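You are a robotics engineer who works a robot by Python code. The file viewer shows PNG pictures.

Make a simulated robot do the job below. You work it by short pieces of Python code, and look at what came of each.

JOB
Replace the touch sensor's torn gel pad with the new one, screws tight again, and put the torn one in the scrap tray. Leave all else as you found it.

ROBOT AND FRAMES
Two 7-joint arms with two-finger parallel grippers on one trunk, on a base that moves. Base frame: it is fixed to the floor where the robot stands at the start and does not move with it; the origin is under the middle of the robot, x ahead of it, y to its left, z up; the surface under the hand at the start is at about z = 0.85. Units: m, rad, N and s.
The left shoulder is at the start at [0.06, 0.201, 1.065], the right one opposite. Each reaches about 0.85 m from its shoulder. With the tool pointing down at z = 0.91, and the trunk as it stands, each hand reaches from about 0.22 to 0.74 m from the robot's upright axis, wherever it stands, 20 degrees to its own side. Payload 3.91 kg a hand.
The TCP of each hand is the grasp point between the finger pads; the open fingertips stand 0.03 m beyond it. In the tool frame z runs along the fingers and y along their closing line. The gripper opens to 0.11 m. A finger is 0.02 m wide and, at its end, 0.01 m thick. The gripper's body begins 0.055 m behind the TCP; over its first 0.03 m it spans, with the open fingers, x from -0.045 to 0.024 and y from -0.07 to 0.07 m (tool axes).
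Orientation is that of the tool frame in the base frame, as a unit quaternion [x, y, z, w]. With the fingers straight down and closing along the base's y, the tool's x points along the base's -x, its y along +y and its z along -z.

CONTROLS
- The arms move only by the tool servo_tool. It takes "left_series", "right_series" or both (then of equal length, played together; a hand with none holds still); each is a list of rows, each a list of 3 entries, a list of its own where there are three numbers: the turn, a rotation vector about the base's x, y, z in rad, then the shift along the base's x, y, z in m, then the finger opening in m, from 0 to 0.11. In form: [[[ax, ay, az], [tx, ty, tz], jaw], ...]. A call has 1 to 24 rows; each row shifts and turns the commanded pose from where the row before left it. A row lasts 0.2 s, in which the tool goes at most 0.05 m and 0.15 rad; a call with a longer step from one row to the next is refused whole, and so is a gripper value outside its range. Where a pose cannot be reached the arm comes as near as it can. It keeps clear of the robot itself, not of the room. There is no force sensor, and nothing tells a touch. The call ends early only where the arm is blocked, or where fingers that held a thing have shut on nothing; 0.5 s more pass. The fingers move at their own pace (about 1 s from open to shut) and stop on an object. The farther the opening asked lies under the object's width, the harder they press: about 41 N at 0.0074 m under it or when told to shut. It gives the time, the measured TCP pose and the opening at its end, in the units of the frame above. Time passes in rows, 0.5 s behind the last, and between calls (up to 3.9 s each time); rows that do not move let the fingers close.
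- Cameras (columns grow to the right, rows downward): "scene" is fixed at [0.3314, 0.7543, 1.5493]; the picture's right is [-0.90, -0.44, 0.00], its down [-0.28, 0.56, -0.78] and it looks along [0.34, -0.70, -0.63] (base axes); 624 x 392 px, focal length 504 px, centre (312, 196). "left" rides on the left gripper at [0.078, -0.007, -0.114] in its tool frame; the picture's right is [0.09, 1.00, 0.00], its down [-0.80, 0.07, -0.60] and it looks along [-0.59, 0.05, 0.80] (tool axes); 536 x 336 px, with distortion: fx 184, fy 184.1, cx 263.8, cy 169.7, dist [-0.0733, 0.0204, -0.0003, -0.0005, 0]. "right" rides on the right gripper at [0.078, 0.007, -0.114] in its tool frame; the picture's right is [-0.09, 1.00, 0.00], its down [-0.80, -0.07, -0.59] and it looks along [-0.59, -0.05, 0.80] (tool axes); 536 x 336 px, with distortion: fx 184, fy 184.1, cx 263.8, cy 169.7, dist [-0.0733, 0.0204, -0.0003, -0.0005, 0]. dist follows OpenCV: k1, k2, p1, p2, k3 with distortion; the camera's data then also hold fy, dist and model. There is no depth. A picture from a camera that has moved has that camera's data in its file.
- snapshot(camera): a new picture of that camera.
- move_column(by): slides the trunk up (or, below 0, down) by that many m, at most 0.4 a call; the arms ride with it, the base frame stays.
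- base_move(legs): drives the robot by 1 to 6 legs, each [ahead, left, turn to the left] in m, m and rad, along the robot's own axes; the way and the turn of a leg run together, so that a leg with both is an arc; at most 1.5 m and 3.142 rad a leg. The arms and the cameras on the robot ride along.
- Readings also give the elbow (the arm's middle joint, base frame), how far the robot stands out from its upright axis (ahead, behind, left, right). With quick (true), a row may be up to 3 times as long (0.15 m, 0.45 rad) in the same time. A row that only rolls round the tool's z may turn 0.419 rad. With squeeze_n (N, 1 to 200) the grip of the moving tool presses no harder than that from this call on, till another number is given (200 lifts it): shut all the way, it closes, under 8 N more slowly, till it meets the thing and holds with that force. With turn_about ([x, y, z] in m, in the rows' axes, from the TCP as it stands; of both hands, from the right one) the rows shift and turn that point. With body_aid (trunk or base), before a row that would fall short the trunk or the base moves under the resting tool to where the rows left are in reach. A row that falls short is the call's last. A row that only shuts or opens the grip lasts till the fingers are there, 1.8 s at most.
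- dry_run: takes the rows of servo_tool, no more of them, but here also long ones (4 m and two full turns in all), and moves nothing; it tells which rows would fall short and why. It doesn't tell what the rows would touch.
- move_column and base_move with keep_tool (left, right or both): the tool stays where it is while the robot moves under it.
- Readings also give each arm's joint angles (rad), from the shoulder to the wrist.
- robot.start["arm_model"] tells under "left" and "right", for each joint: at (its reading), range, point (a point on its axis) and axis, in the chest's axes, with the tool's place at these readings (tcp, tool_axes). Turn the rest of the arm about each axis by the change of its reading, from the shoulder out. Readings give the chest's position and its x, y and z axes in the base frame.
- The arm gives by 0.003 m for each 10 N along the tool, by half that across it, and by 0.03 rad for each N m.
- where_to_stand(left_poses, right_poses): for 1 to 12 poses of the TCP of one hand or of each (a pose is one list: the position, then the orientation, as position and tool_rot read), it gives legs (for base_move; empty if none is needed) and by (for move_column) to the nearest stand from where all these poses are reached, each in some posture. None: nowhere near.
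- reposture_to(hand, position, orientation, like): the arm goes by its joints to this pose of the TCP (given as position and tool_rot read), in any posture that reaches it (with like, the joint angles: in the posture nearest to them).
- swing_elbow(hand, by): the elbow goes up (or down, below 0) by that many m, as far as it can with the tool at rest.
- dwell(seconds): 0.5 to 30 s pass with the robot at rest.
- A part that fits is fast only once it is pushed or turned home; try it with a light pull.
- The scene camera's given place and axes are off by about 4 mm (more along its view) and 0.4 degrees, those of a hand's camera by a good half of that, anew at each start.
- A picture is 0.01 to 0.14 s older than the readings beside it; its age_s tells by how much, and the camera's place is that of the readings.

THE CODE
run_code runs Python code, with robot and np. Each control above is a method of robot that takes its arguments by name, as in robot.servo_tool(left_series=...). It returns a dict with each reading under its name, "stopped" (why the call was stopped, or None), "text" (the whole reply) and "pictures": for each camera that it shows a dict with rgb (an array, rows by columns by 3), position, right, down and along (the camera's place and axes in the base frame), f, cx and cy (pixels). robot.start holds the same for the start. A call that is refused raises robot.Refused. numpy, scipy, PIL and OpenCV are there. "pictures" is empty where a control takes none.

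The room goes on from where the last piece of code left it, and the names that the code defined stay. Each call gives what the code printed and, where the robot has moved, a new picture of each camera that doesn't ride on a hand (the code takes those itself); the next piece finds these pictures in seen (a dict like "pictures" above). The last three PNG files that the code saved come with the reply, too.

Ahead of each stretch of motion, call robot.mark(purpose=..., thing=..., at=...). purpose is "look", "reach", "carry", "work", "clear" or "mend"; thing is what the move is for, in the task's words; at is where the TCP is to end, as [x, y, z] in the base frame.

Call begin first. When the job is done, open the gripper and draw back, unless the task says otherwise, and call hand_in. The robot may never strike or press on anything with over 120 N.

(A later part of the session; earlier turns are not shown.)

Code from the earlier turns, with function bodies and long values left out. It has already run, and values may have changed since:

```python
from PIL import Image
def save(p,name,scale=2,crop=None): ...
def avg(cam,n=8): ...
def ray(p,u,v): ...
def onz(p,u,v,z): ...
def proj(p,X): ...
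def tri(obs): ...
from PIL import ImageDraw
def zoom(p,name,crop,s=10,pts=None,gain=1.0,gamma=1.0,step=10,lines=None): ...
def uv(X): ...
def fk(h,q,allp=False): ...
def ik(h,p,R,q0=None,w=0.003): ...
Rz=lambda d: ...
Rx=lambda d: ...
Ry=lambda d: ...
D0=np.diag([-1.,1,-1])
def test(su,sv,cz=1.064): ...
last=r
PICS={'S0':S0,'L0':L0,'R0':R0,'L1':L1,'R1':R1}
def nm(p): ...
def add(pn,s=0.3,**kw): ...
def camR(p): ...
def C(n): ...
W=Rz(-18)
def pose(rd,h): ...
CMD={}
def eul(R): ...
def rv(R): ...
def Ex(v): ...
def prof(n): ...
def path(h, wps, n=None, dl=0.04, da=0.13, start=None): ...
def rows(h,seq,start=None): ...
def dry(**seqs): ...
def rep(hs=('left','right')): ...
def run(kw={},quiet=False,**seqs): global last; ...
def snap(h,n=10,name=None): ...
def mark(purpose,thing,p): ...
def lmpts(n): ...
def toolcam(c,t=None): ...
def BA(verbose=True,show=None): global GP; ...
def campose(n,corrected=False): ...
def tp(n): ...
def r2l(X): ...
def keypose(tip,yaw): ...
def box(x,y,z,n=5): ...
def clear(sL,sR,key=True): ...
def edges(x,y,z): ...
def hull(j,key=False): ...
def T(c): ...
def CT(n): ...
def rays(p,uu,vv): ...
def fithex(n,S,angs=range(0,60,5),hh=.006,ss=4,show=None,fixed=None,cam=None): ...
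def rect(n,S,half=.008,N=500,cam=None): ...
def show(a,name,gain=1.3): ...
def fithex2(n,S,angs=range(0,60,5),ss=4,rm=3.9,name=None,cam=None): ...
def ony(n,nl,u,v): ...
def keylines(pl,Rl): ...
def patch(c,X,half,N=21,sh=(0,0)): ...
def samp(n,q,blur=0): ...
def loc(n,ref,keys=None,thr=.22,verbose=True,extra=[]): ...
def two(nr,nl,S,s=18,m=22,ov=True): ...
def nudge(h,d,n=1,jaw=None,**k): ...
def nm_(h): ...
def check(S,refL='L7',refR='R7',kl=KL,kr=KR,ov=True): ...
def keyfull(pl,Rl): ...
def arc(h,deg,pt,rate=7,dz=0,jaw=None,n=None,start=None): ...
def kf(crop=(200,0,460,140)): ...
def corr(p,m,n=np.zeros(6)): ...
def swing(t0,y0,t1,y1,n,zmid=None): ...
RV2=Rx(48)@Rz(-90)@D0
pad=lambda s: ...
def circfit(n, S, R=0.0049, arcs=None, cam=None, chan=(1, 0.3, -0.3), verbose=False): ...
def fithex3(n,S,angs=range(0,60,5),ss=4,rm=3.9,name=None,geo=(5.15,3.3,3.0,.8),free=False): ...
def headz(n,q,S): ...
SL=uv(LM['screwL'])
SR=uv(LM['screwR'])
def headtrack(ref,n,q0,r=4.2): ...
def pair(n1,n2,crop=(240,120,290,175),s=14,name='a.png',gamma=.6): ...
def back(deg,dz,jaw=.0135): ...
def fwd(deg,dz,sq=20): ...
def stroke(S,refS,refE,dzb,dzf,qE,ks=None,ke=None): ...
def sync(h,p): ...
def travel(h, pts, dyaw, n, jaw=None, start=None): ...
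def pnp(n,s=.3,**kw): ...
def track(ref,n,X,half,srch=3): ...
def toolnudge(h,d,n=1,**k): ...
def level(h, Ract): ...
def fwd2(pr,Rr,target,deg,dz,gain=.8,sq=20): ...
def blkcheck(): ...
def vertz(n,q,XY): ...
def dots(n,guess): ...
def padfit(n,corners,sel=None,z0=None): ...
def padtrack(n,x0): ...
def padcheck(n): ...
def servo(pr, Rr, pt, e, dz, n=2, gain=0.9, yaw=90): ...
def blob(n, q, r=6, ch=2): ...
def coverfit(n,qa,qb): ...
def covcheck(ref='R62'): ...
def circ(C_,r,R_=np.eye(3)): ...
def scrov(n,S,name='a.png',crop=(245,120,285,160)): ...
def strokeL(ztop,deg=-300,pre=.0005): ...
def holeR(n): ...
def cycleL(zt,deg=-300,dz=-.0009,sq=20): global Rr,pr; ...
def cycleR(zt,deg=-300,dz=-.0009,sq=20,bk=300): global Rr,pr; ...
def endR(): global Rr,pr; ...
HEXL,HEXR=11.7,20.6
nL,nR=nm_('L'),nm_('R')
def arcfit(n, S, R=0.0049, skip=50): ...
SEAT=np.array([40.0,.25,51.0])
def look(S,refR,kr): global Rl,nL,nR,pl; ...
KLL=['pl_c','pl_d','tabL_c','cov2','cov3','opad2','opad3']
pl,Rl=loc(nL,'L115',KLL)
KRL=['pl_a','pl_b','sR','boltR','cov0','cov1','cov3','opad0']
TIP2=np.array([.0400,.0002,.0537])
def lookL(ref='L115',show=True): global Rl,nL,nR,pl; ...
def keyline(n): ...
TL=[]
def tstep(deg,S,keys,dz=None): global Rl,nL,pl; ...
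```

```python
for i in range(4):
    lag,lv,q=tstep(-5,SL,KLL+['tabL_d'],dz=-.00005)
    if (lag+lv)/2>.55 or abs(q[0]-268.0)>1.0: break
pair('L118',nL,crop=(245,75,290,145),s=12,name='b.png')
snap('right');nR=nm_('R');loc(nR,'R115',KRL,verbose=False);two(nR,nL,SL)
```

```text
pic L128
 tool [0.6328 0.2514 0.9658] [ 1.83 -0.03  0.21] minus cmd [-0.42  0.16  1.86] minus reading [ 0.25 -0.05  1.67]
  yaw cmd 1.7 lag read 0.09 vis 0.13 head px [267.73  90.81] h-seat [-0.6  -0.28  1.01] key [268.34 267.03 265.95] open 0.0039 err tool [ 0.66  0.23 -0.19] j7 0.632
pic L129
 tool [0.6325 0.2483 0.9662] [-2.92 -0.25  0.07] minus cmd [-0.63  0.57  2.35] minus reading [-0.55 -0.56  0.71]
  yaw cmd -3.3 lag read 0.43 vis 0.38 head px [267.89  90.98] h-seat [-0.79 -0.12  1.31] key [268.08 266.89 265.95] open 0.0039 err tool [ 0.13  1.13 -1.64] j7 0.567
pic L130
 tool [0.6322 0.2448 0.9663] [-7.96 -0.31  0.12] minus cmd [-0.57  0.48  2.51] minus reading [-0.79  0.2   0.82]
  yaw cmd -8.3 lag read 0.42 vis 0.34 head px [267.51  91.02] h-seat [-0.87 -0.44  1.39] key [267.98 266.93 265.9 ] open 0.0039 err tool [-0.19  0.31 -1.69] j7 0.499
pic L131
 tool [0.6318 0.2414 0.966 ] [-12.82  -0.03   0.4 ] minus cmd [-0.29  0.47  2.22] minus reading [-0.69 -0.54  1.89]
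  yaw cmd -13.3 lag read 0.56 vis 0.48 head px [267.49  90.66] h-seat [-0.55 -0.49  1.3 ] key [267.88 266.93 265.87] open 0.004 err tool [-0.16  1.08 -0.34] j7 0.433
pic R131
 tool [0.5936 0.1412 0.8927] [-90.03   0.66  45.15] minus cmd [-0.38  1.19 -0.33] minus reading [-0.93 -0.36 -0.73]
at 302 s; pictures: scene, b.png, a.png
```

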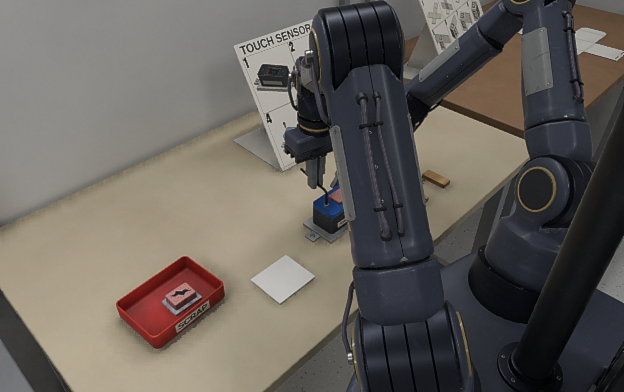

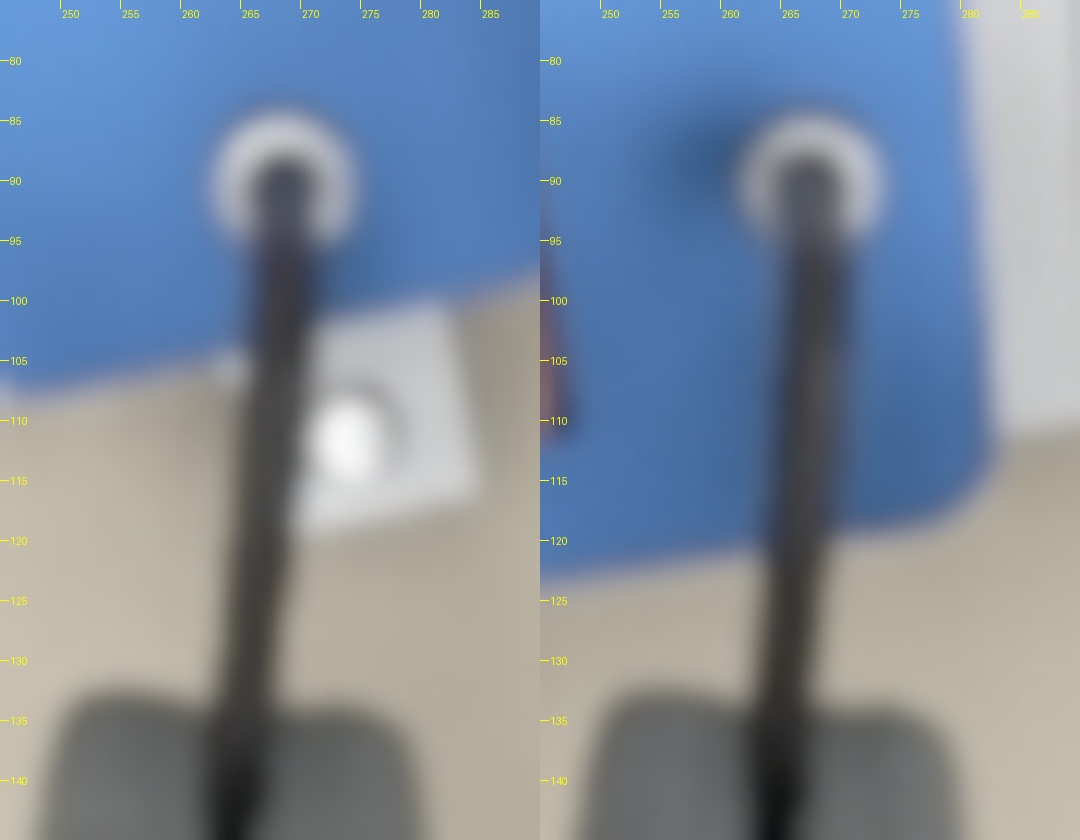

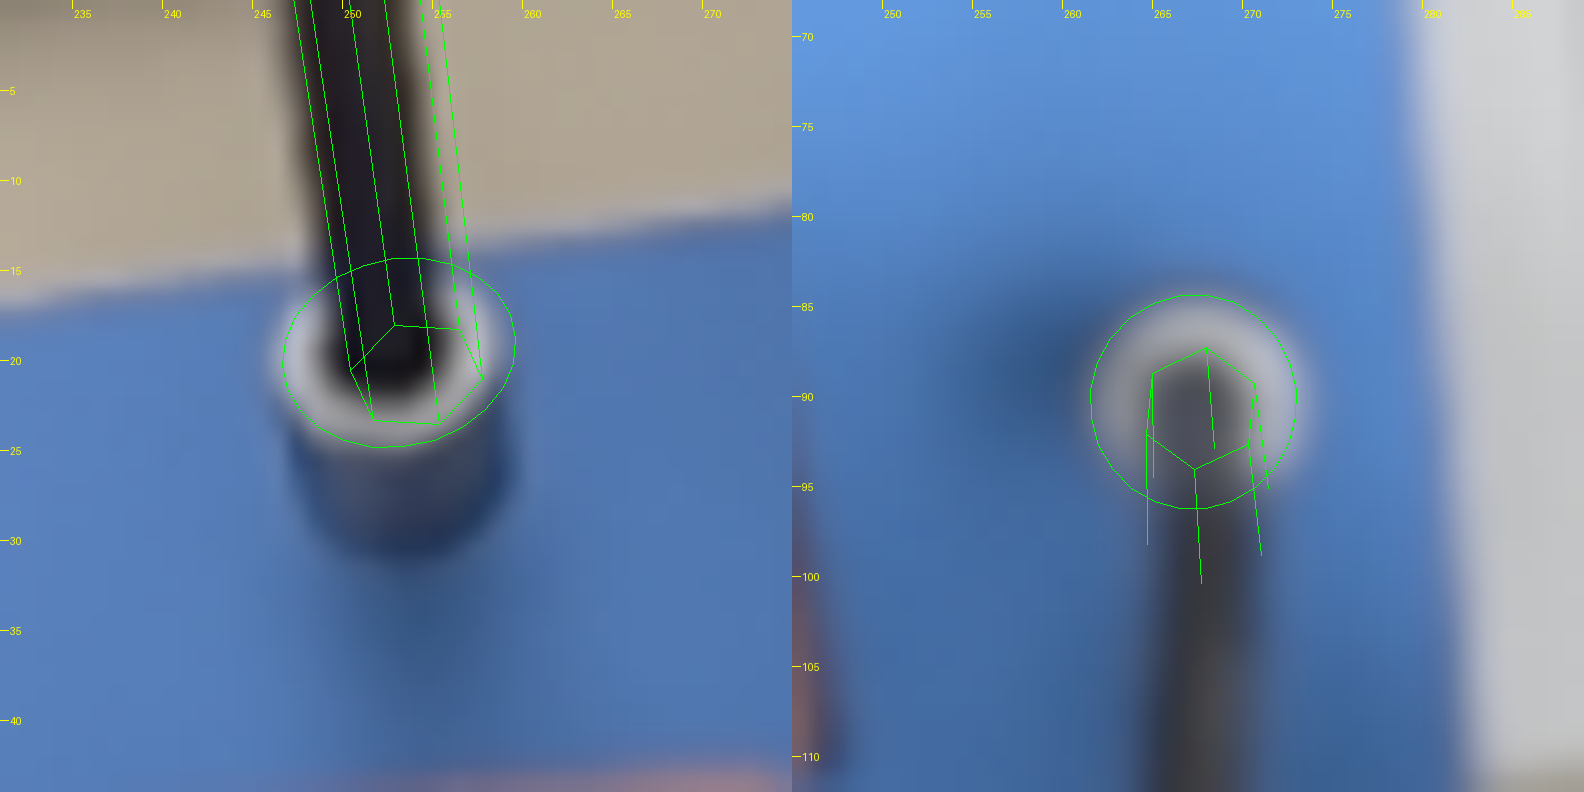

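```python
for k in ['L7','L8','L9','L10','L11','L12','L13','L14','L15','L16','L17','L18','L19']+['L%d'%i for i in range(115,132)]:
    if k not in PICS: continue
    P=PICS[k];c=P['cmd'];Rd=W.T@P['tR'];pv,Rv=tp(k);pd=W.T@P['tp']
    print(k,'cmd %.1f'%eul(c[1])[0],'lag read %.2f vis %.2f'%(eul(Rd)[0]-eul(c[1])[0],eul(Rv)[0]-eul(c[1])[0]),'rot tool',np.round(c[1].T@rv(Rv@c[1].T)*1e3,1),'key',keyline(k),P['open'])
for ref in ['L11','L10']:
    loc(nL,ref,['pl_b','pl_c','pl_d','tabL_c','tabL_d','sR','cov0','cov3'],thr=.25);print(np.round(arcfit(nL,SL)[2]-SEAT,2))
save(PICS[nL],'a.png',2)
```

```text
L7 cmd -60.0 lag read -0.07 vis -0.08 rot tool [ 2.8 -1.6  1.4] key [268.19 267.47 265.99] 0.0039
L8 cmd -60.0 lag read -0.07 vis 0.06 rot tool [ 3.7 -2.6 -1.1] key [268.11 266.38 265.9 ] 0.0039
L9 cmd -60.0 lag read -0.07 vis -0.03 rot tool [ 5.3 -3.2  0.6] key [268.09 266.66 265.89] 0.0039
L10 cmd -60.0 lag read -0.07 vis 0.02 rot tool [ 4.4 -7.9 -0.4] key [268.   266.55 265.83] 0.0039
L11 cmd -40.0 lag read 0.00 vis -0.17 rot tool [  2.  -10.1   2.9] key [268.24 267.36 265.64] 0.0039
L12 cmd 110.0 lag read -0.06 vis -0.06 rot tool [-5.9 -2.2  1.1] key [269.03 267.26 265.97] 0.0039
L13 cmd 110.0 lag read -0.22 vis -0.24 rot tool [-3.  -2.2  4.2] key [268.94 267.33 265.95] 0.0039
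L14 cmd -60.0 lag read -0.07 vis -0.03 rot tool [-0.8 -3.1  0.5] key [268.29 267.29 265.9 ] 0.0039
L15 cmd -60.0 lag read -0.07 vis -0.01 rot tool [-0.3 -0.8  0.1] key [268.16 267.16 265.9 ] 0.0039
L16 cmd -60.0 lag read -0.07 vis 0.01 rot tool [-0.7 -2.6 -0.2] key [268.11 267.35 265.9 ] 0.0039
L17 cmd -60.0 lag read -0.07 vis 0.03 rot tool [-2.1 -3.  -0.5] key [268.11 267.28 265.9 ] 0.0039
L18 cmd -46.0 lag read -0.42 vis -0.40 rot tool [ 5.8 -7.3  6.9] key [268.43 267.58 265.88] 0.0039
L19 cmd 110.0 lag read -0.06 vis -0.06 rot tool [ -3.  -14.4   1. ] key [268.91 265.96 265.99] 0.0039
L115 cmd 71.7 lag read -0.11 vis -0.16 rot tool [-1.7 -2.1  2.8] key [268.56 267.28 266.16] 0.0039
L116 cmd 71.7 lag read -0.11 vis -0.05 rot tool [-1.  -3.3  0.9] key [268.78 267.42 266.16] 0.0039
L117 cmd 71.7 lag read -0.21 vis -0.32 rot tool [-2.5  1.3  5.5] key [268.98 267.47 266.17] 0.0039
L118 cmd 71.7 lag read -0.21 vis -0.19 rot tool [-0.8 -3.1  3.3] key [268.97 267.41 266.18] 0.0039
L119 cmd 62.7 lag read -0.14 vis -0.21 rot tool [-5.6 -6.1  3.7] key [268.68 267.26 265.99] 0.0039
L120 cmd 55.7 lag read 0.11 vis -0.04 rot tool [-1.1 -4.2  0.8] key [268.56 267.56 265.85] 0.0039
L121 cmd 48.7 lag read -0.10 vis -0.07 rot tool [-3.5 -4.   1.3] key [268.57 267.39 265.75] 0.0039
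L122 cmd 41.7 lag read -0.16 vis -0.22 rot tool [ 1.1 -3.   3.8] key [268.58 267.22 265.73] 0.0039
L123 cmd 34.7 lag read 0.09 vis -0.06 rot tool [-5.2  3.2  1. ] key [268.54 266.8  265.82] 0.0039
L124 cmd 27.7 lag read -0.18 vis -0.13 rot tool [-7.  -0.7  2.3] key [268.53 266.72 265.9 ] 0.0039
L125 cmd 20.7 lag read 0.05 vis 0.08 rot tool [-3.2  2.2 -1.5] key [268.55 266.91 265.97] 0.0039
L126 cmd 13.7 lag read 0.06 vis 0.02 rot tool [-4.6  1.7 -0.3] key [268.42 266.77 265.94] 0.0039
L127 cmd 6.7 lag read 0.28 vis 0.27 rot tool [-4.8 -0.8 -4.8] key [268.34 267.02 265.93] 0.0039
L128 cmd 1.7 lag read 0.09 vis 0.13 rot tool [-3.7 -0.6 -2.4] key [268.34 267.03 265.95] 0.0039
L129 cmd -3.3 lag read 0.43 vis 0.38 rot tool [-1.4 -4.2 -6.7] key [268.08 266.89 265.95] 0.0039
L130 cmd -8.3 lag read 0.42 vis 0.34 rot tool [-2.8 -5.1 -5.9] key [267.98 266.93 265.9 ] 0.0039
L131 cmd -13.3 lag read 0.56 vis 0.48 rot tool [-6.9  1.1 -8.3] key [267.88 266.93 265.87] 0.004
L131 nz [ 0.91 -0.97 -0.42 -1.28 -1.87  0.18] pl_b(-0.30,0.62|0.19) pl_c(-0.04,-0.03|0.05) pl_d(0.11,0.11|0.08) tabL_c(-0.20,-0.05|0.07) tabL_d(0.05,0.07|0.06) cov0(0.15,-0.36|0.10)
 tool [0.6328 0.241  0.9645] [-12.9   -0.13   0.3 ] minus cmd [0.7  0.16 0.76] minus reading [ 0.3  -0.85  0.42]
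[-0.21 -0.55 -0.25]
L131 nz [ 0.4  -1.69  0.04 -1.69 -0.78  0.09] pl_b(-0.42,0.66|0.18) pl_c(0.01,0.07|0.08) pl_d(0.03,0.11|0.13) tabL_c(-0.16,-0.09|0.08) tabL_d(0.09,0.01|0.07) cov0(0.10,-0.63|0.15)
 tool [0.6324 0.2401 0.9649] [-12.91  -0.08   0.26] minus cmd [ 0.32 -0.77  1.16] minus reading [-0.07 -1.78  0.82]
[-0.3  -0.53  0.18]
at 302 s; pictures: a.png
```

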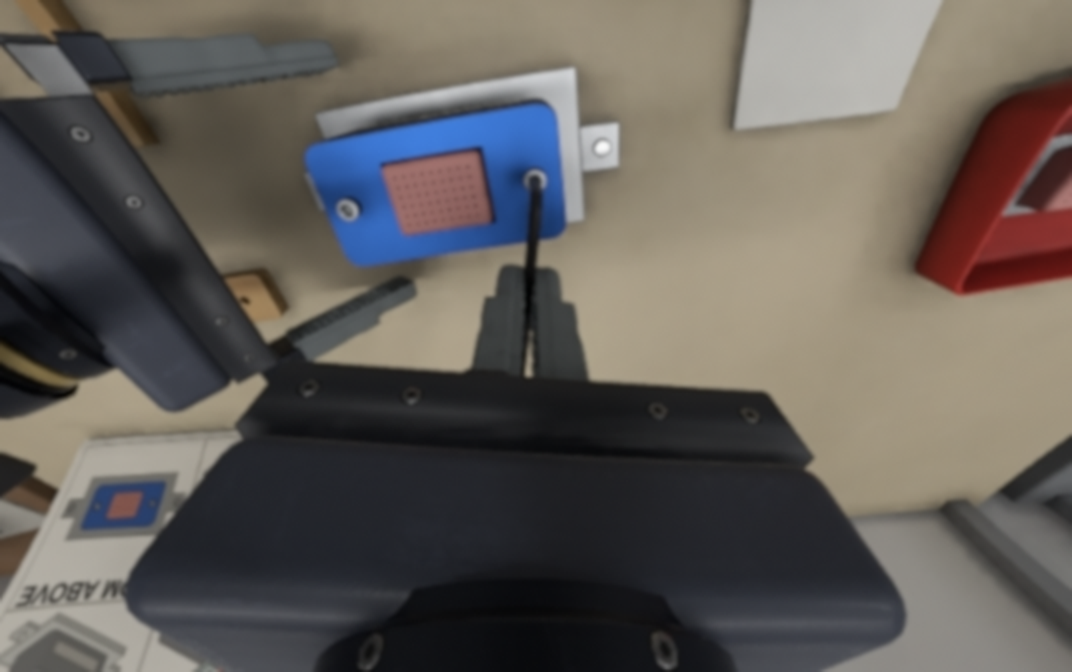

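```python
def sideprof(n,S):
    c=CT(n);q=circfit(n,S);X=onz(c,*q,S[2]);o=c['position'];a0=np.arctan2(o[1]-X[1],o[0]-X[0])
    zz=np.arange(-.009,.0025,.0001);A=a0+np.radians(np.arange(-40,41,4))
    I=np.mean([samp(n,proj(c,np.c_[np.full(len(zz),X[0]+.005*np.cos(a)),np.full(len(zz),X[1]+.005*np.sin(a)),S[2]+zz])-.5) for a in A],0)
    return zz*1e3,I
im=Image.new('RGB',(1200,700),'white');dr=ImageDraw.Draw(im)
cols=dict(R7='red',R8='orange',R10='brown',R12='green',R13='lime',R115='cyan',R116='gray',R118='blue',R131='black')
for k,col in cols.items():
    z,I=sideprof(k,SL);gb=-np.gradient(I[:,2]);gr=np.gradient(I[:,0])
    m=(z>-7.8)&(z<-4.2);w=np.clip(gb[m]-.3*gb[m].max(),0,None);zb=(z[m]*w).sum()/w.sum()
    m=(z>-2)&(z<1.5);w=np.clip(gr[m]-.3*gr[m].max(),0,None);zt=(z[m]*w).sum()/w.sum()
    print(k,'base %.2f top %.2f side %.2f'%(zb,zt,zt-zb))
    for ch in(0,2): dr.line([((a+9)*100,700-b*4) for a,b in zip(z,I[:,ch])],fill=col)
im.save('a.png')
o=[]
for k in ['R10','R12','R118','R131']:
    u,v=proj(CT(k),SL)[0];zoom(PICS[k],'b.png',(int(u)-11,int(v)-8,int(u)+11,int(v)+18),16,gamma=.6,step=5);o.append(np.array(Image.open('b.png')))
Image.fromarray(np.hstack(o)).save('b.png')
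```

```text
R7 base -5.43 top 0.18 side 5.61
R8 base -5.14 top 0.40 side 5.55
R10 base -5.30 top 0.31 side 5.61
R12 base -5.61 top 0.17 side 5.78
R13 base -5.44 top 0.26 side 5.71
R115 base -5.42 top 0.14 side 5.56
R116 base -5.63 top -0.04 side 5.60
R118 base -5.35 top 0.12 side 5.48
R131 base -5.46 top 0.20 side 5.66
at 302 s; pictures: a.png, b.png
```

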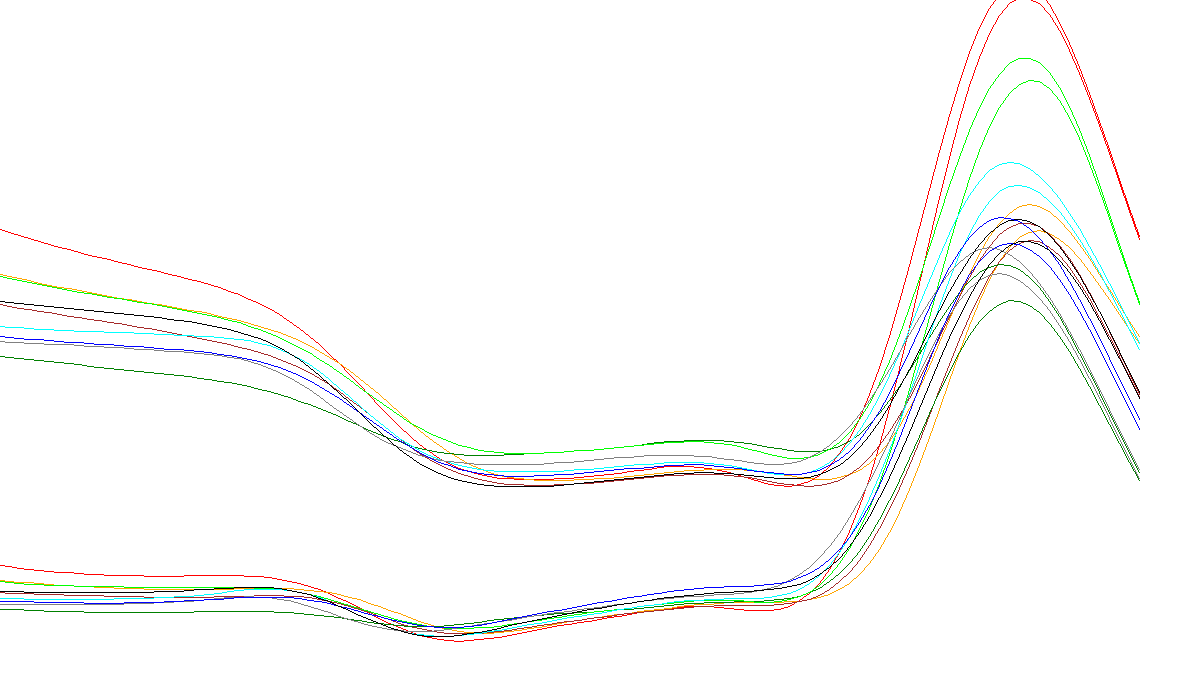

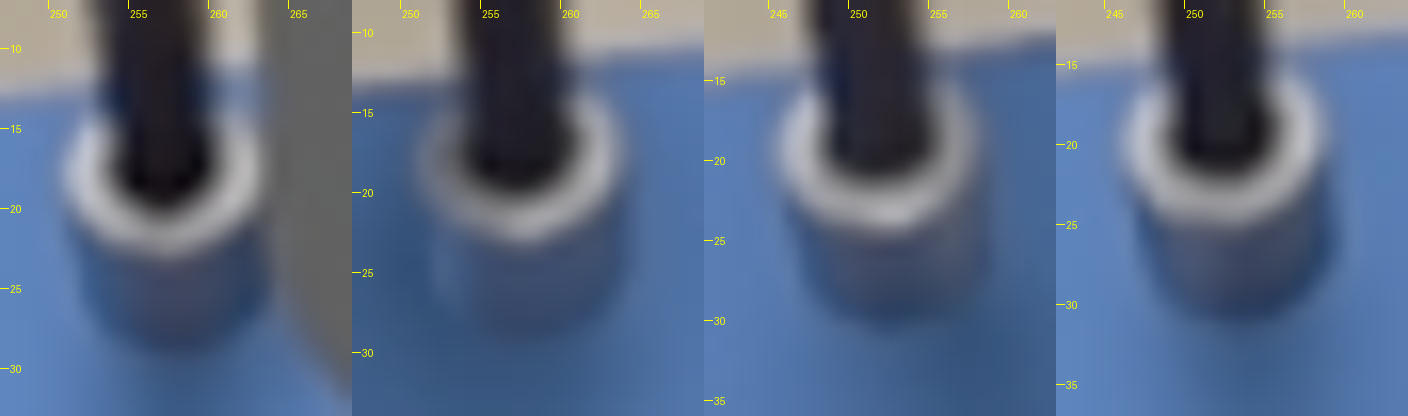

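```python
KLF=['pl_b','pl_c','pl_d','tabL_c','tabL_d','sR','cov0','cov3','cov2']
for i in range(2):
    lag,lv,q=tstep(-5,SL,KLF,dz=-.00002)
    if (lag+lv)/2>.9 or abs(q[0]-268.0)>1.5: break
pair('L118',nL,crop=(245,75,290,145),s=12,name='b.png')
```

```text
pic L132
 tool [0.6316 0.2369 0.9649] [-17.89  -0.08   0.14] minus cmd [ 0.46 -0.67  1.18] minus reading [-0.6  -2.73  1.12]
  yaw cmd -18.3 lag read 0.55 vis 0.41 head px [267.73  90.35] h-seat [-0.02 -0.35  0.17] key [267.76 266.87 265.82] open 0.004 err tool [-0.38  2.29 -0.05] j7 0.363
pic L133
 tool [0.6304 0.2339 0.9648] [-22.6   -0.21   0.18] minus cmd [ 0.55 -0.4   1.11] minus reading [ 1.1  -1.95  1.33]
  yaw cmd -23.3 lag read 0.81 vis 0.70 head px [267.56  90.16] h-seat [ 0.16 -0.52  0.01] key [267.72 267.   265.76] open 0.004 err tool [1.1  1.21 0.22] j7 0.302
at 304 s; pictures: scene, b.png
```

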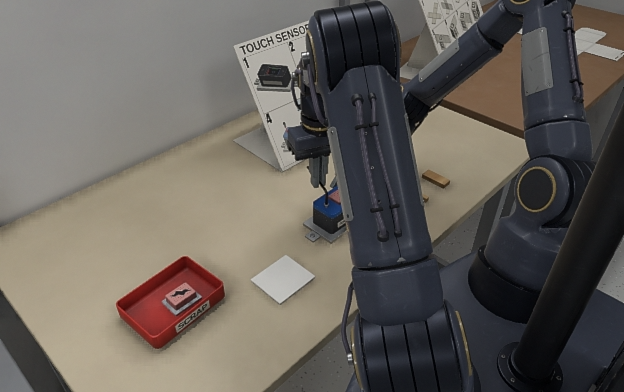

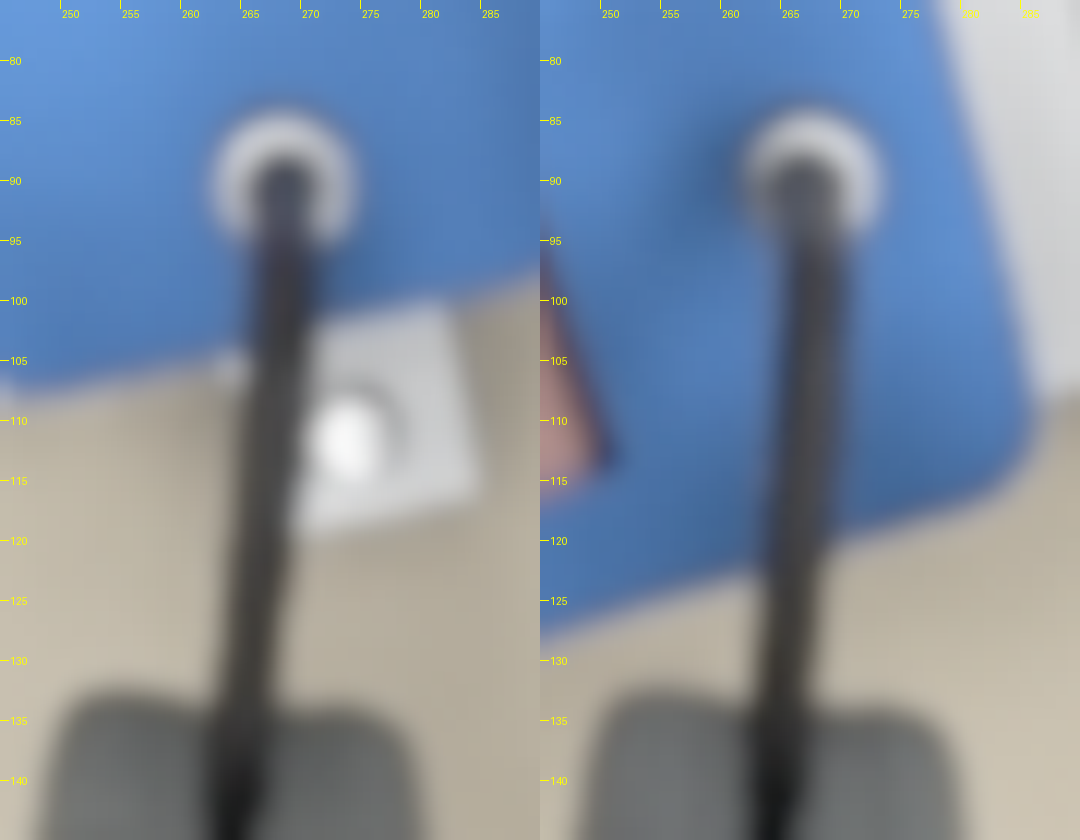

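```python
mark('clear','hex key',CMD['left'][0]+[0,0,.012])
s=arc('left',3,TIP2,n=1);s+=path('left',[(s[-1][0]+[0,0,.012],None,0.)],n=3,start=s[-1])
run(left=s)
ref=nL;snap('left');nL=nm_('L');pl,Rl=loc(nL,ref,KLF,thr=.25);print(keyline(nL))
snap('right');nR=nm_('R');loc(nR,'R115',KRL,verbose=False);two(nR,nL,SL)
sync('left',pl)
def kp2(tip,yaw): R=Rz(yaw)@D0;return np.array(tip)-R@TIP2,R
t0=pl+CMD['left'][1]@TIP2;y0=eul(CMD['left'][1])[0];t1=SR+[0,0,.006];y1=HEXR+60
sL=[]
for s_ in prof(15):
    f=np.clip(s_/.95,0,1);f=f*f*(3-2*f);t=t0+f*(t1-t0);t[2]=t0[2]+(t1[2]-t0[2])*s_**3+.005*np.sin(np.pi*s_);sL.append([*kp2(t,y0+s_*(y1-y0)),0.])
sR=path('right',[([.595,.058,.908],RV2,.11)],n=6)
clear(sL,sR);dry(left=sL,right=sR+[sR[-1]]*9)
clear(arc('left',-150,TIP2,n=12,start=sL[-1]),sR[-1:])
```

```text
left p [0.6309 0.2367 0.9767] err mm [0.28 0.44 0.98] rot err mrad [-8.1 -3.8 -4.1] eul [-20.54  -0.22  -0.46] open 0.0039 q [-0.771, 0.871, -0.225, 1.414, -0.126, 1.068, 0.323]
pic L134
L134 nz [-1.49 -1.39  0.01 -0.41  0.67 -0.2 ] pl_b(-0.06,0.12|0.08) pl_c(0.06,-0.09|0.05) pl_d(-0.01,0.10|0.07) tabL_c(0.01,0.06|0.05) tabL_d(-0.01,-0.09|0.05) cov0(0.01,-0.04|0.05) cov3(0.01,0.08|0.05) cov2(-0.15,-0.33|0.12)
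 tool [0.6311 0.2346 0.9766] [-20.62  -0.21  -0.51] minus cmd [ 0.38 -1.59  0.88] minus reading [ 0.1  -2.03 -0.1 ]
[268.3  267.25 265.93]
pic R134
 tool [0.5937 0.141  0.8925] [-90.03   0.66  45.18] minus cmd [-0.25  0.97 -0.47] minus reading [-0.9  -0.31 -0.77]
hands/left-sensor/right-sensor/right-table mm
 [[ 43  62  84 102 113 116 112 104  88  75  65  58  54  54  54]
 [  8   9  10  11  12  12  13  12  12  11  10   9   7   6   5]
 [ 24  24  32  47  60  67  67  67  67  67  67  67  67  67  67]
 [ 15  18  22  25  28  29  29  29  29  29  29  29  29  29  29]]
every row is in reach
hands/left-sensor/right-sensor/right-table mm
 [[53 54 58 70 64 55 48 34 26 26 30 29]
 [ 5  5  5  5  5  5  5  5  5  5  5  5]
 [67 67 67 67 67 67 67 67 67 67 67 67]
 [29 29 29 29 29 29 29 29 29 29 29 29]]
at 305 s; pictures: scene, a.png
```

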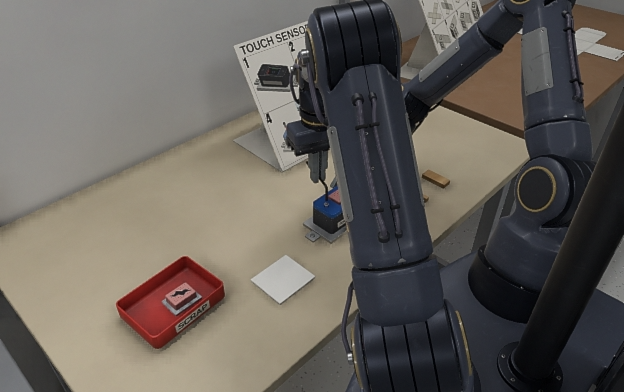

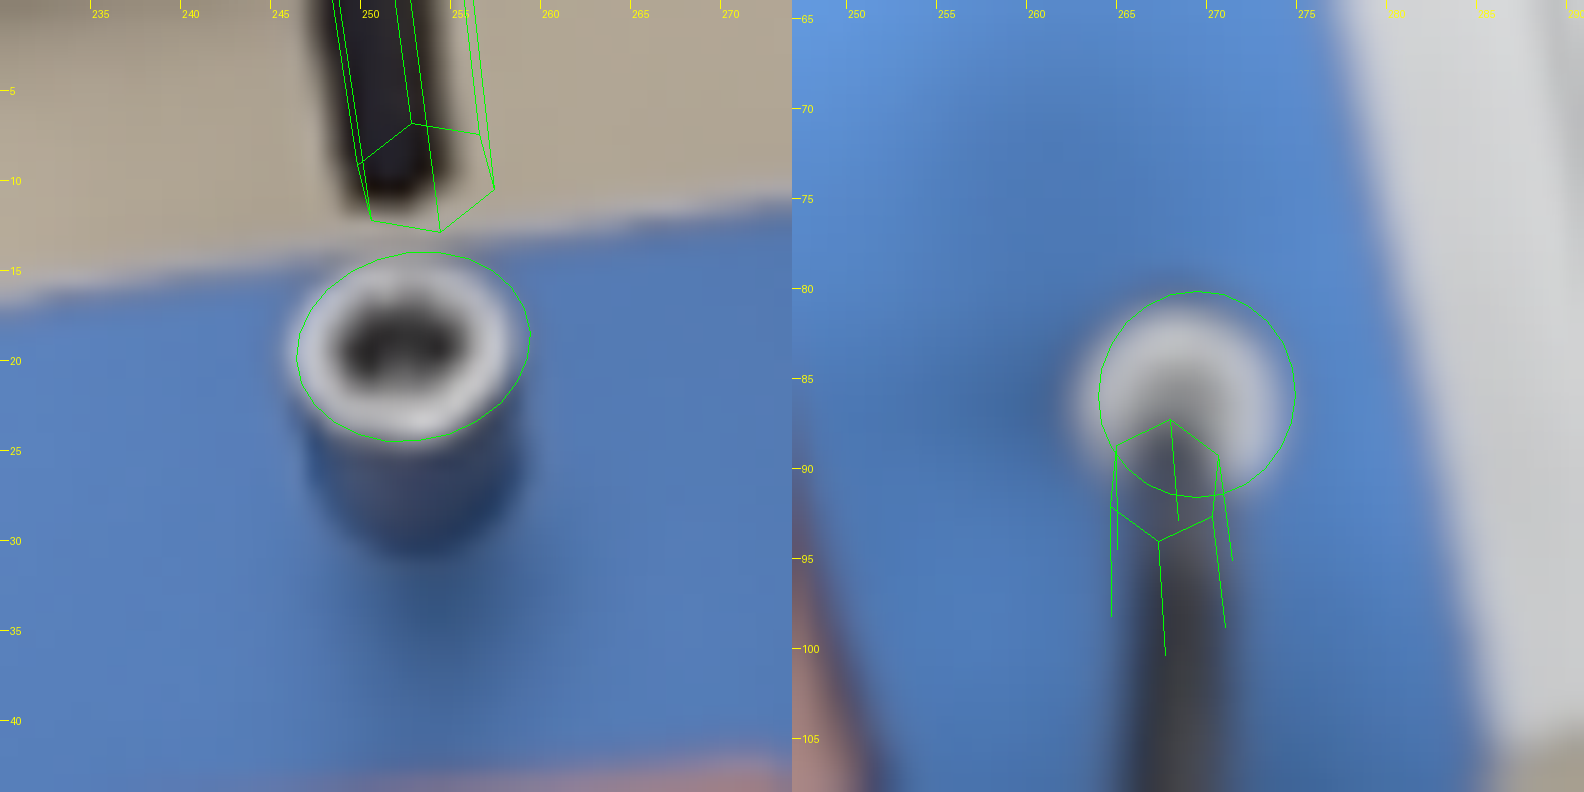

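```python
X=arcfit(nL,SL)[0];print((X-SL)*1e3)
pl=pl-(X-SL);sync('left',pl)
t0=pl+CMD['left'][1]@TIP2
sL=[]
for s_ in prof(15):
    f=np.clip(s_/.95,0,1);f=f*f*(3-2*f);t=t0+f*(t1-t0);t[2]=t0[2]+(t1[2]-t0[2])*s_**3+.005*np.sin(np.pi*s_);sL.append([*kp2(t,y0+s_*(y1-y0)),0.])
mark('carry','hex key',sL[-1][0])
run(left=sL,right=sR)
snap('right');snap('left');nL,nR=nm_('L'),nm_('R')
pl,Rl=loc(nL,'L19',['pl_c','pl_d','pl_b','pl_a','sL','cov0','cov1','cov2','cov3','boltR'],thr=.25)
X,q,t_,r_=arcfit(nL,SR);print('head px',np.round(q,2),'head-seat',np.round(t_-SEAT,2),'X-S',np.round((X-SR)*1e3,2))
loc(nR,'R14',['pl_a','pl_b','boltR','tabR_a','tabR_b'],thr=.3)
two(nR,nL,SR);zoom(PICS[nL],'b.png',(180,20,360,190),6,pts=lmpts(nL),gamma=.7)
```

```text
[ 0.5042 -1.1847  0.    ]
left p [0.5996 0.2062 0.9745] err mm [-0.18  2.39  0.86] rot err mrad [-1.3 -1.5 -5.9] eul [80.26 -0.09 -0.07] open 0.0039 q [-1.11, 0.979, -0.649, 1.442, 0.284, 1.075, 1.888]
right p [0.5962 0.0591 0.9075] err mm [ 1.21  1.13 -0.5 ] rot err mrad [-1.8  6.9  5. ] eul [-90.1    0.48  47.9 ] open 0.1099 q [0.6, 0.627, 0.169, 1.752, 0.386, 1.033, 0.873]
pic R135
pic L135
L135 nz [ 0.91 -2.07  0.56 -0.48 -0.36 -0.28] pl_b(0.03,0.02|0.10) pl_a(-0.03,-0.02|0.06)
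 tool [0.6009 0.2034 0.9741] [80.37  0.14  0.01] minus cmd [ 1.11 -0.37  0.45] minus reading [ 1.29 -2.76 -0.41]
head px [267.63  87.55] head-seat [ 0.4  -0.34  9.15] X-S [ 1.02 -0.77  0.  ]
R135 nz [ 1.03  1.01  0.38  0.37 -0.38 -0.25] pl_a(0.02,-0.03|0.13) pl_b(0.05,-0.01|0.10) tabR_a(-0.01,0.03|0.19) tabR_b(-0.09,-0.00|0.14)
 tool [0.5962 0.0589 0.9076] [-90.16   0.43  47.9 ] minus cmd [ 1.24  0.87 -0.43] minus reading [ 0.03 -0.27  0.07]
at 308 s; pictures: scene, a.png, b.png
```

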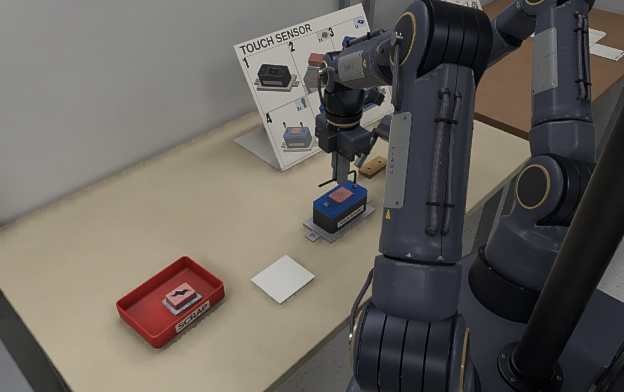

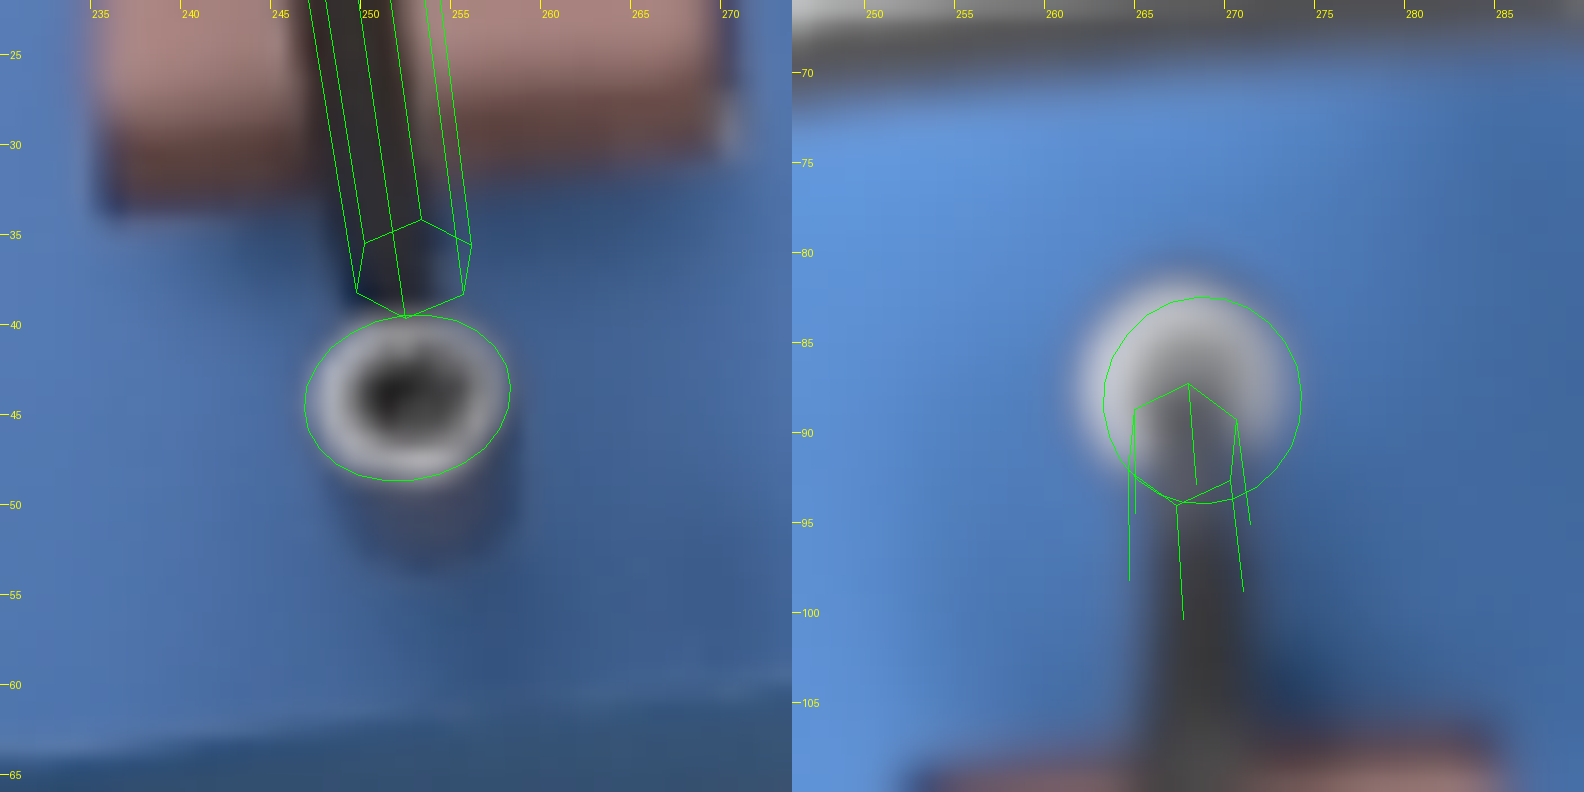

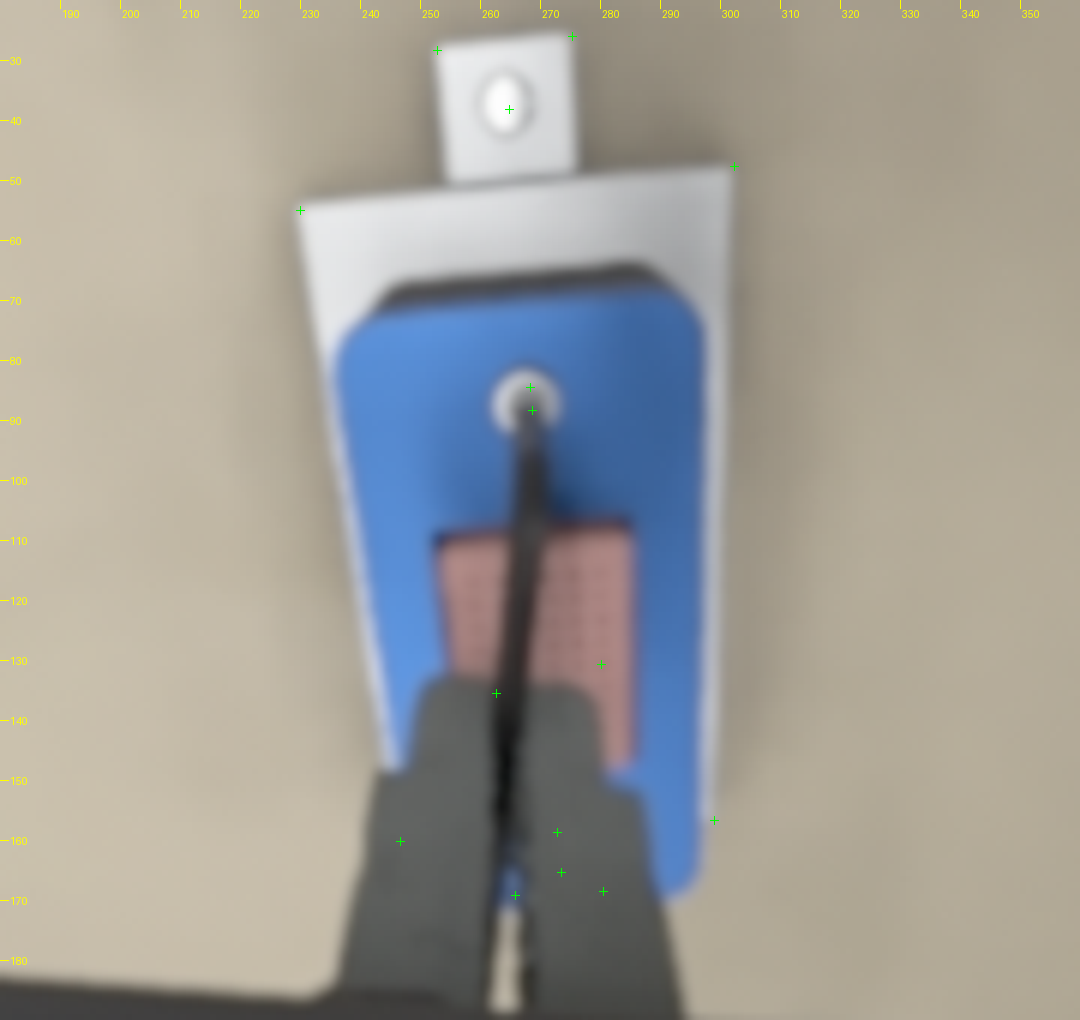

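```python
KLR=['pl_a','pl_b','tabR_a','tabR_b','cov0','cov1','opad0','opad1']
KRR=['pl_a','pl_b','boltR','tabR_a','tabR_b','cov0','cov1']
def lookR(ref='L135',show=True):
    global pl,Rl,nL,nR
    snap('left');nL=nm_('L');pl,Rl=loc(nL,ref,KLR,thr=.25);X,q,t_,r_=arcfit(nL,SR);print('head px',np.round(q,2),'head-seat',np.round(t_-SEAT,2),'X-S',np.round((X-SR)*1e3,2),keyline(nL))
    if show:
        snap('right');nR=nm_('R');loc(nR,'R135',KRR,verbose=False);two(nR,nL,SR,ov=False);pair('L135',nL,crop=(245,75,290,145),s=12,name='b.png')
    return t_-SEAT
sync('left',pl)
mark('carry','hex key',SR-CMD['left'][1]@SEAT*1e-3)
toolnudge('left',[.25,-.2,5.4],n=2)
d=lookR();print(keyline('L135'))
```

```text
left p [0.6008 0.2051 0.9698] err mm [-0.25  1.95  1.11] rot err mrad [ 0.   0.  -3.2] eul [80.42  0.   -0.  ] open 0.0039 q [-1.107, 0.99, -0.646, 1.443, 0.288, 1.066, 1.888]
pic L136
L136 nz [ 0.29 -1.49  0.65 -0.47 -0.23  0.98] pl_a(-0.04,0.01|0.04) pl_b(0.03,-0.02|0.06) tabR_a(0.02,0.03|0.02) tabR_b(-0.01,-0.02|0.03) cov0(0.12,0.09|0.08) cov1(-0.07,0.12|0.05) opad0(0.04,-0.36|0.04) opad1(-0.05,-0.04|0.05)
 tool [0.6011 0.2028 0.9689] [80.38  0.19 -0.01] minus cmd [-0.   -0.33  0.25] minus reading [ 0.25 -2.28 -0.86]
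head px [267.98  89.58] head-seat [-0.21 -0.05  4.02] X-S [ 0.96 -0.76  0.  ] [269.19 268.51 266.33]
pic R136
 tool [0.5962 0.0589 0.9076] [-90.16   0.44  47.89] minus cmd [ 1.2   0.85 -0.39] minus reading [ 0.08 -0.25  0.11]
[269.33 267.67 266.31]
at 309 s; pictures: scene, a.png, b.png
```

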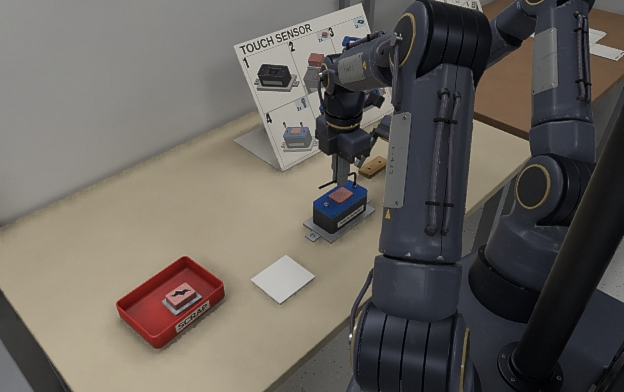

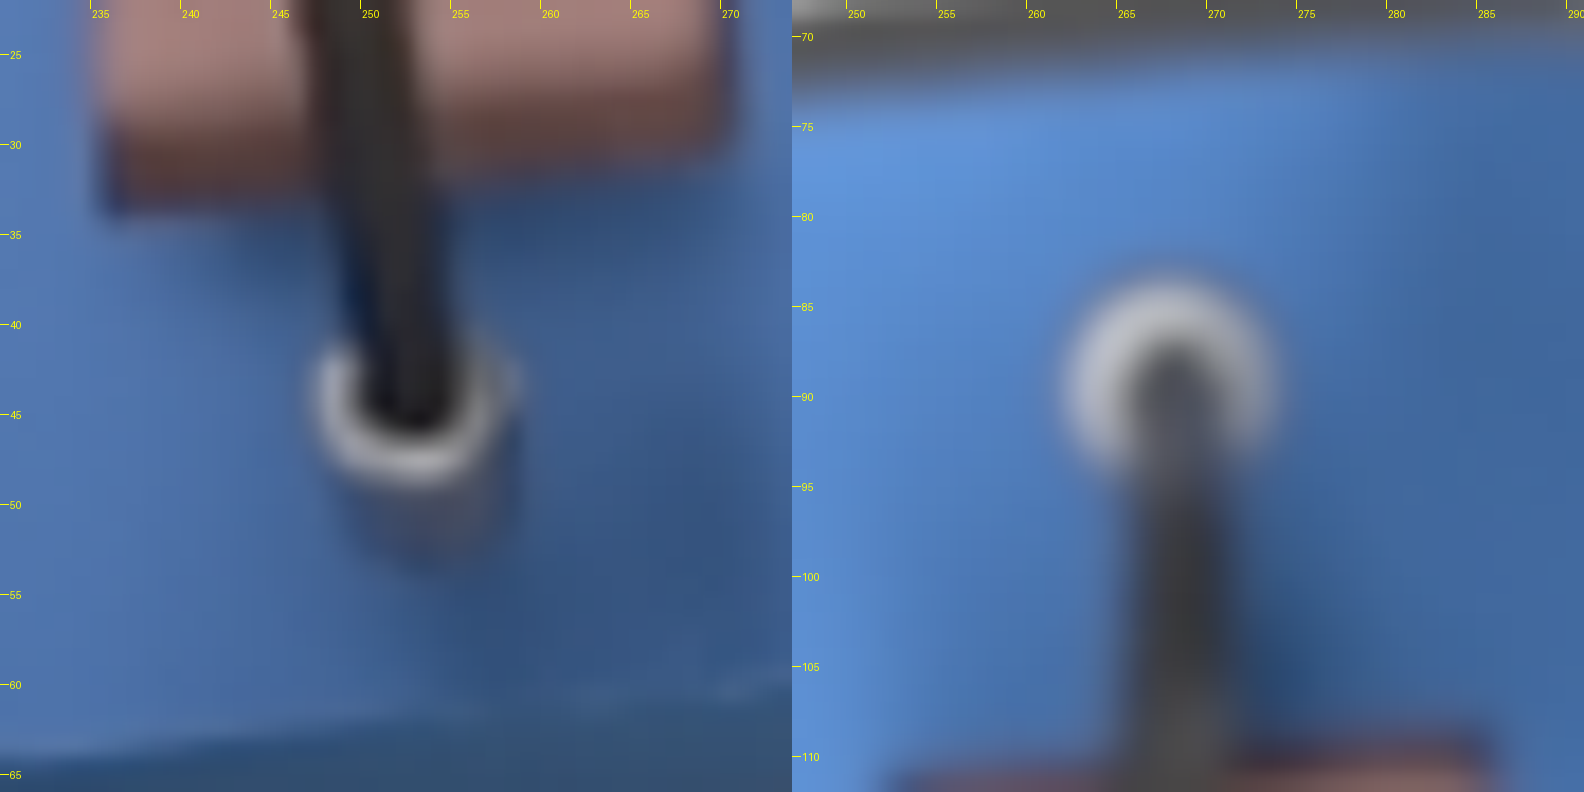

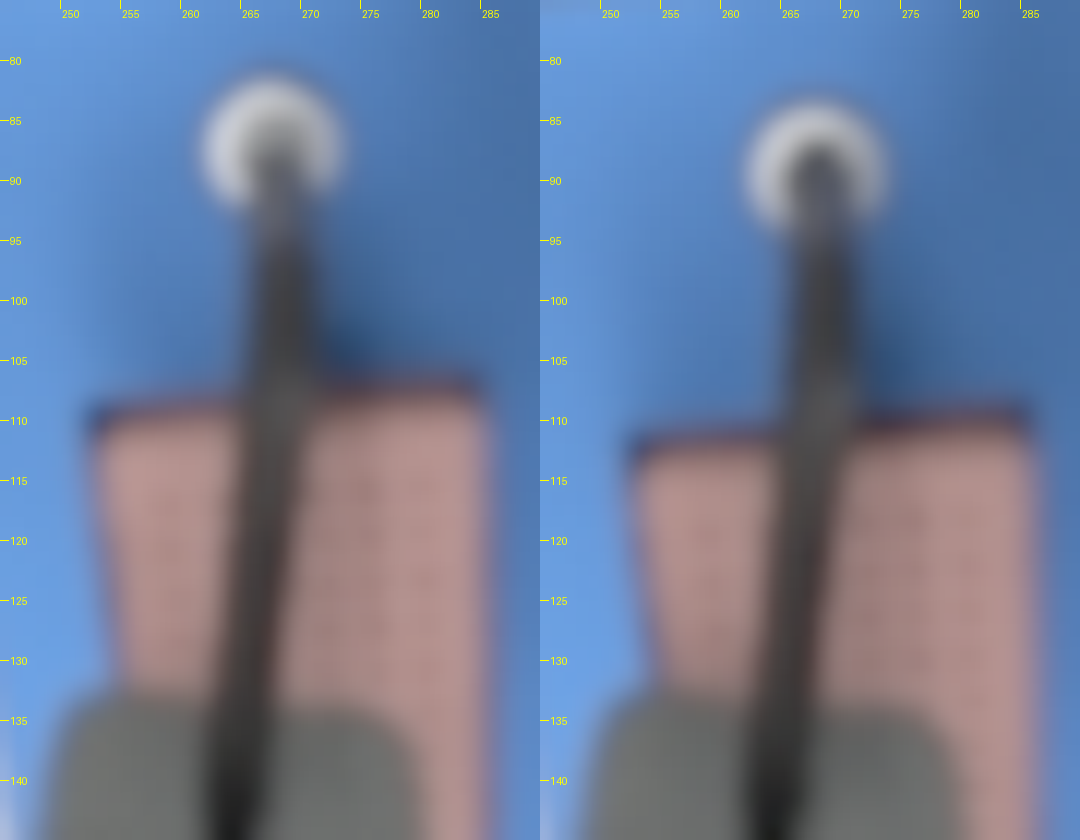

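```python
sync('left',pl)
toolnudge('left',[0,0,4.7],n=3)
d=lookR()
```

```text
left p [0.6001 0.2041 0.9641] err mm [-0.98  1.31 -0.14] rot err mrad [-1.5  1.3 -5.9] eul [80.26  0.07 -0.09] open 0.0039 q [-1.1, 0.995, -0.641, 1.447, 0.291, 1.056, 1.883]
pic L137
L137 nz [ 0.58 -0.01  0.76  0.01 -0.42  1.04] pl_a(0.08,-0.09|0.05) pl_b(0.01,0.14|0.06) tabR_a(-0.04,0.04|0.03) tabR_b(-0.02,-0.05|0.03) cov0(0.12,-0.12|0.14) cov1(-0.10,0.18|0.04) opad0(0.10,-0.30|0.08) opad1(-0.02,0.02|0.08)
 tool [0.6013 0.2028 0.9653] [80.28  0.31 -0.12] minus cmd [ 0.24 -0.04  1.05] minus reading [ 1.22 -1.34  1.19]
head px [268.32  90.47] head-seat [-0.14  0.18  0.46] X-S [ 0.8  -0.91  0.  ] [269.22 269.61 266.36]
pic R137
 tool [0.5963 0.0586 0.9076] [-90.17   0.45  47.89] minus cmd [ 1.27  0.62 -0.43] minus reading [ 0.09 -0.29  0.27]
at 310 s; pictures: scene, a.png, b.png
```

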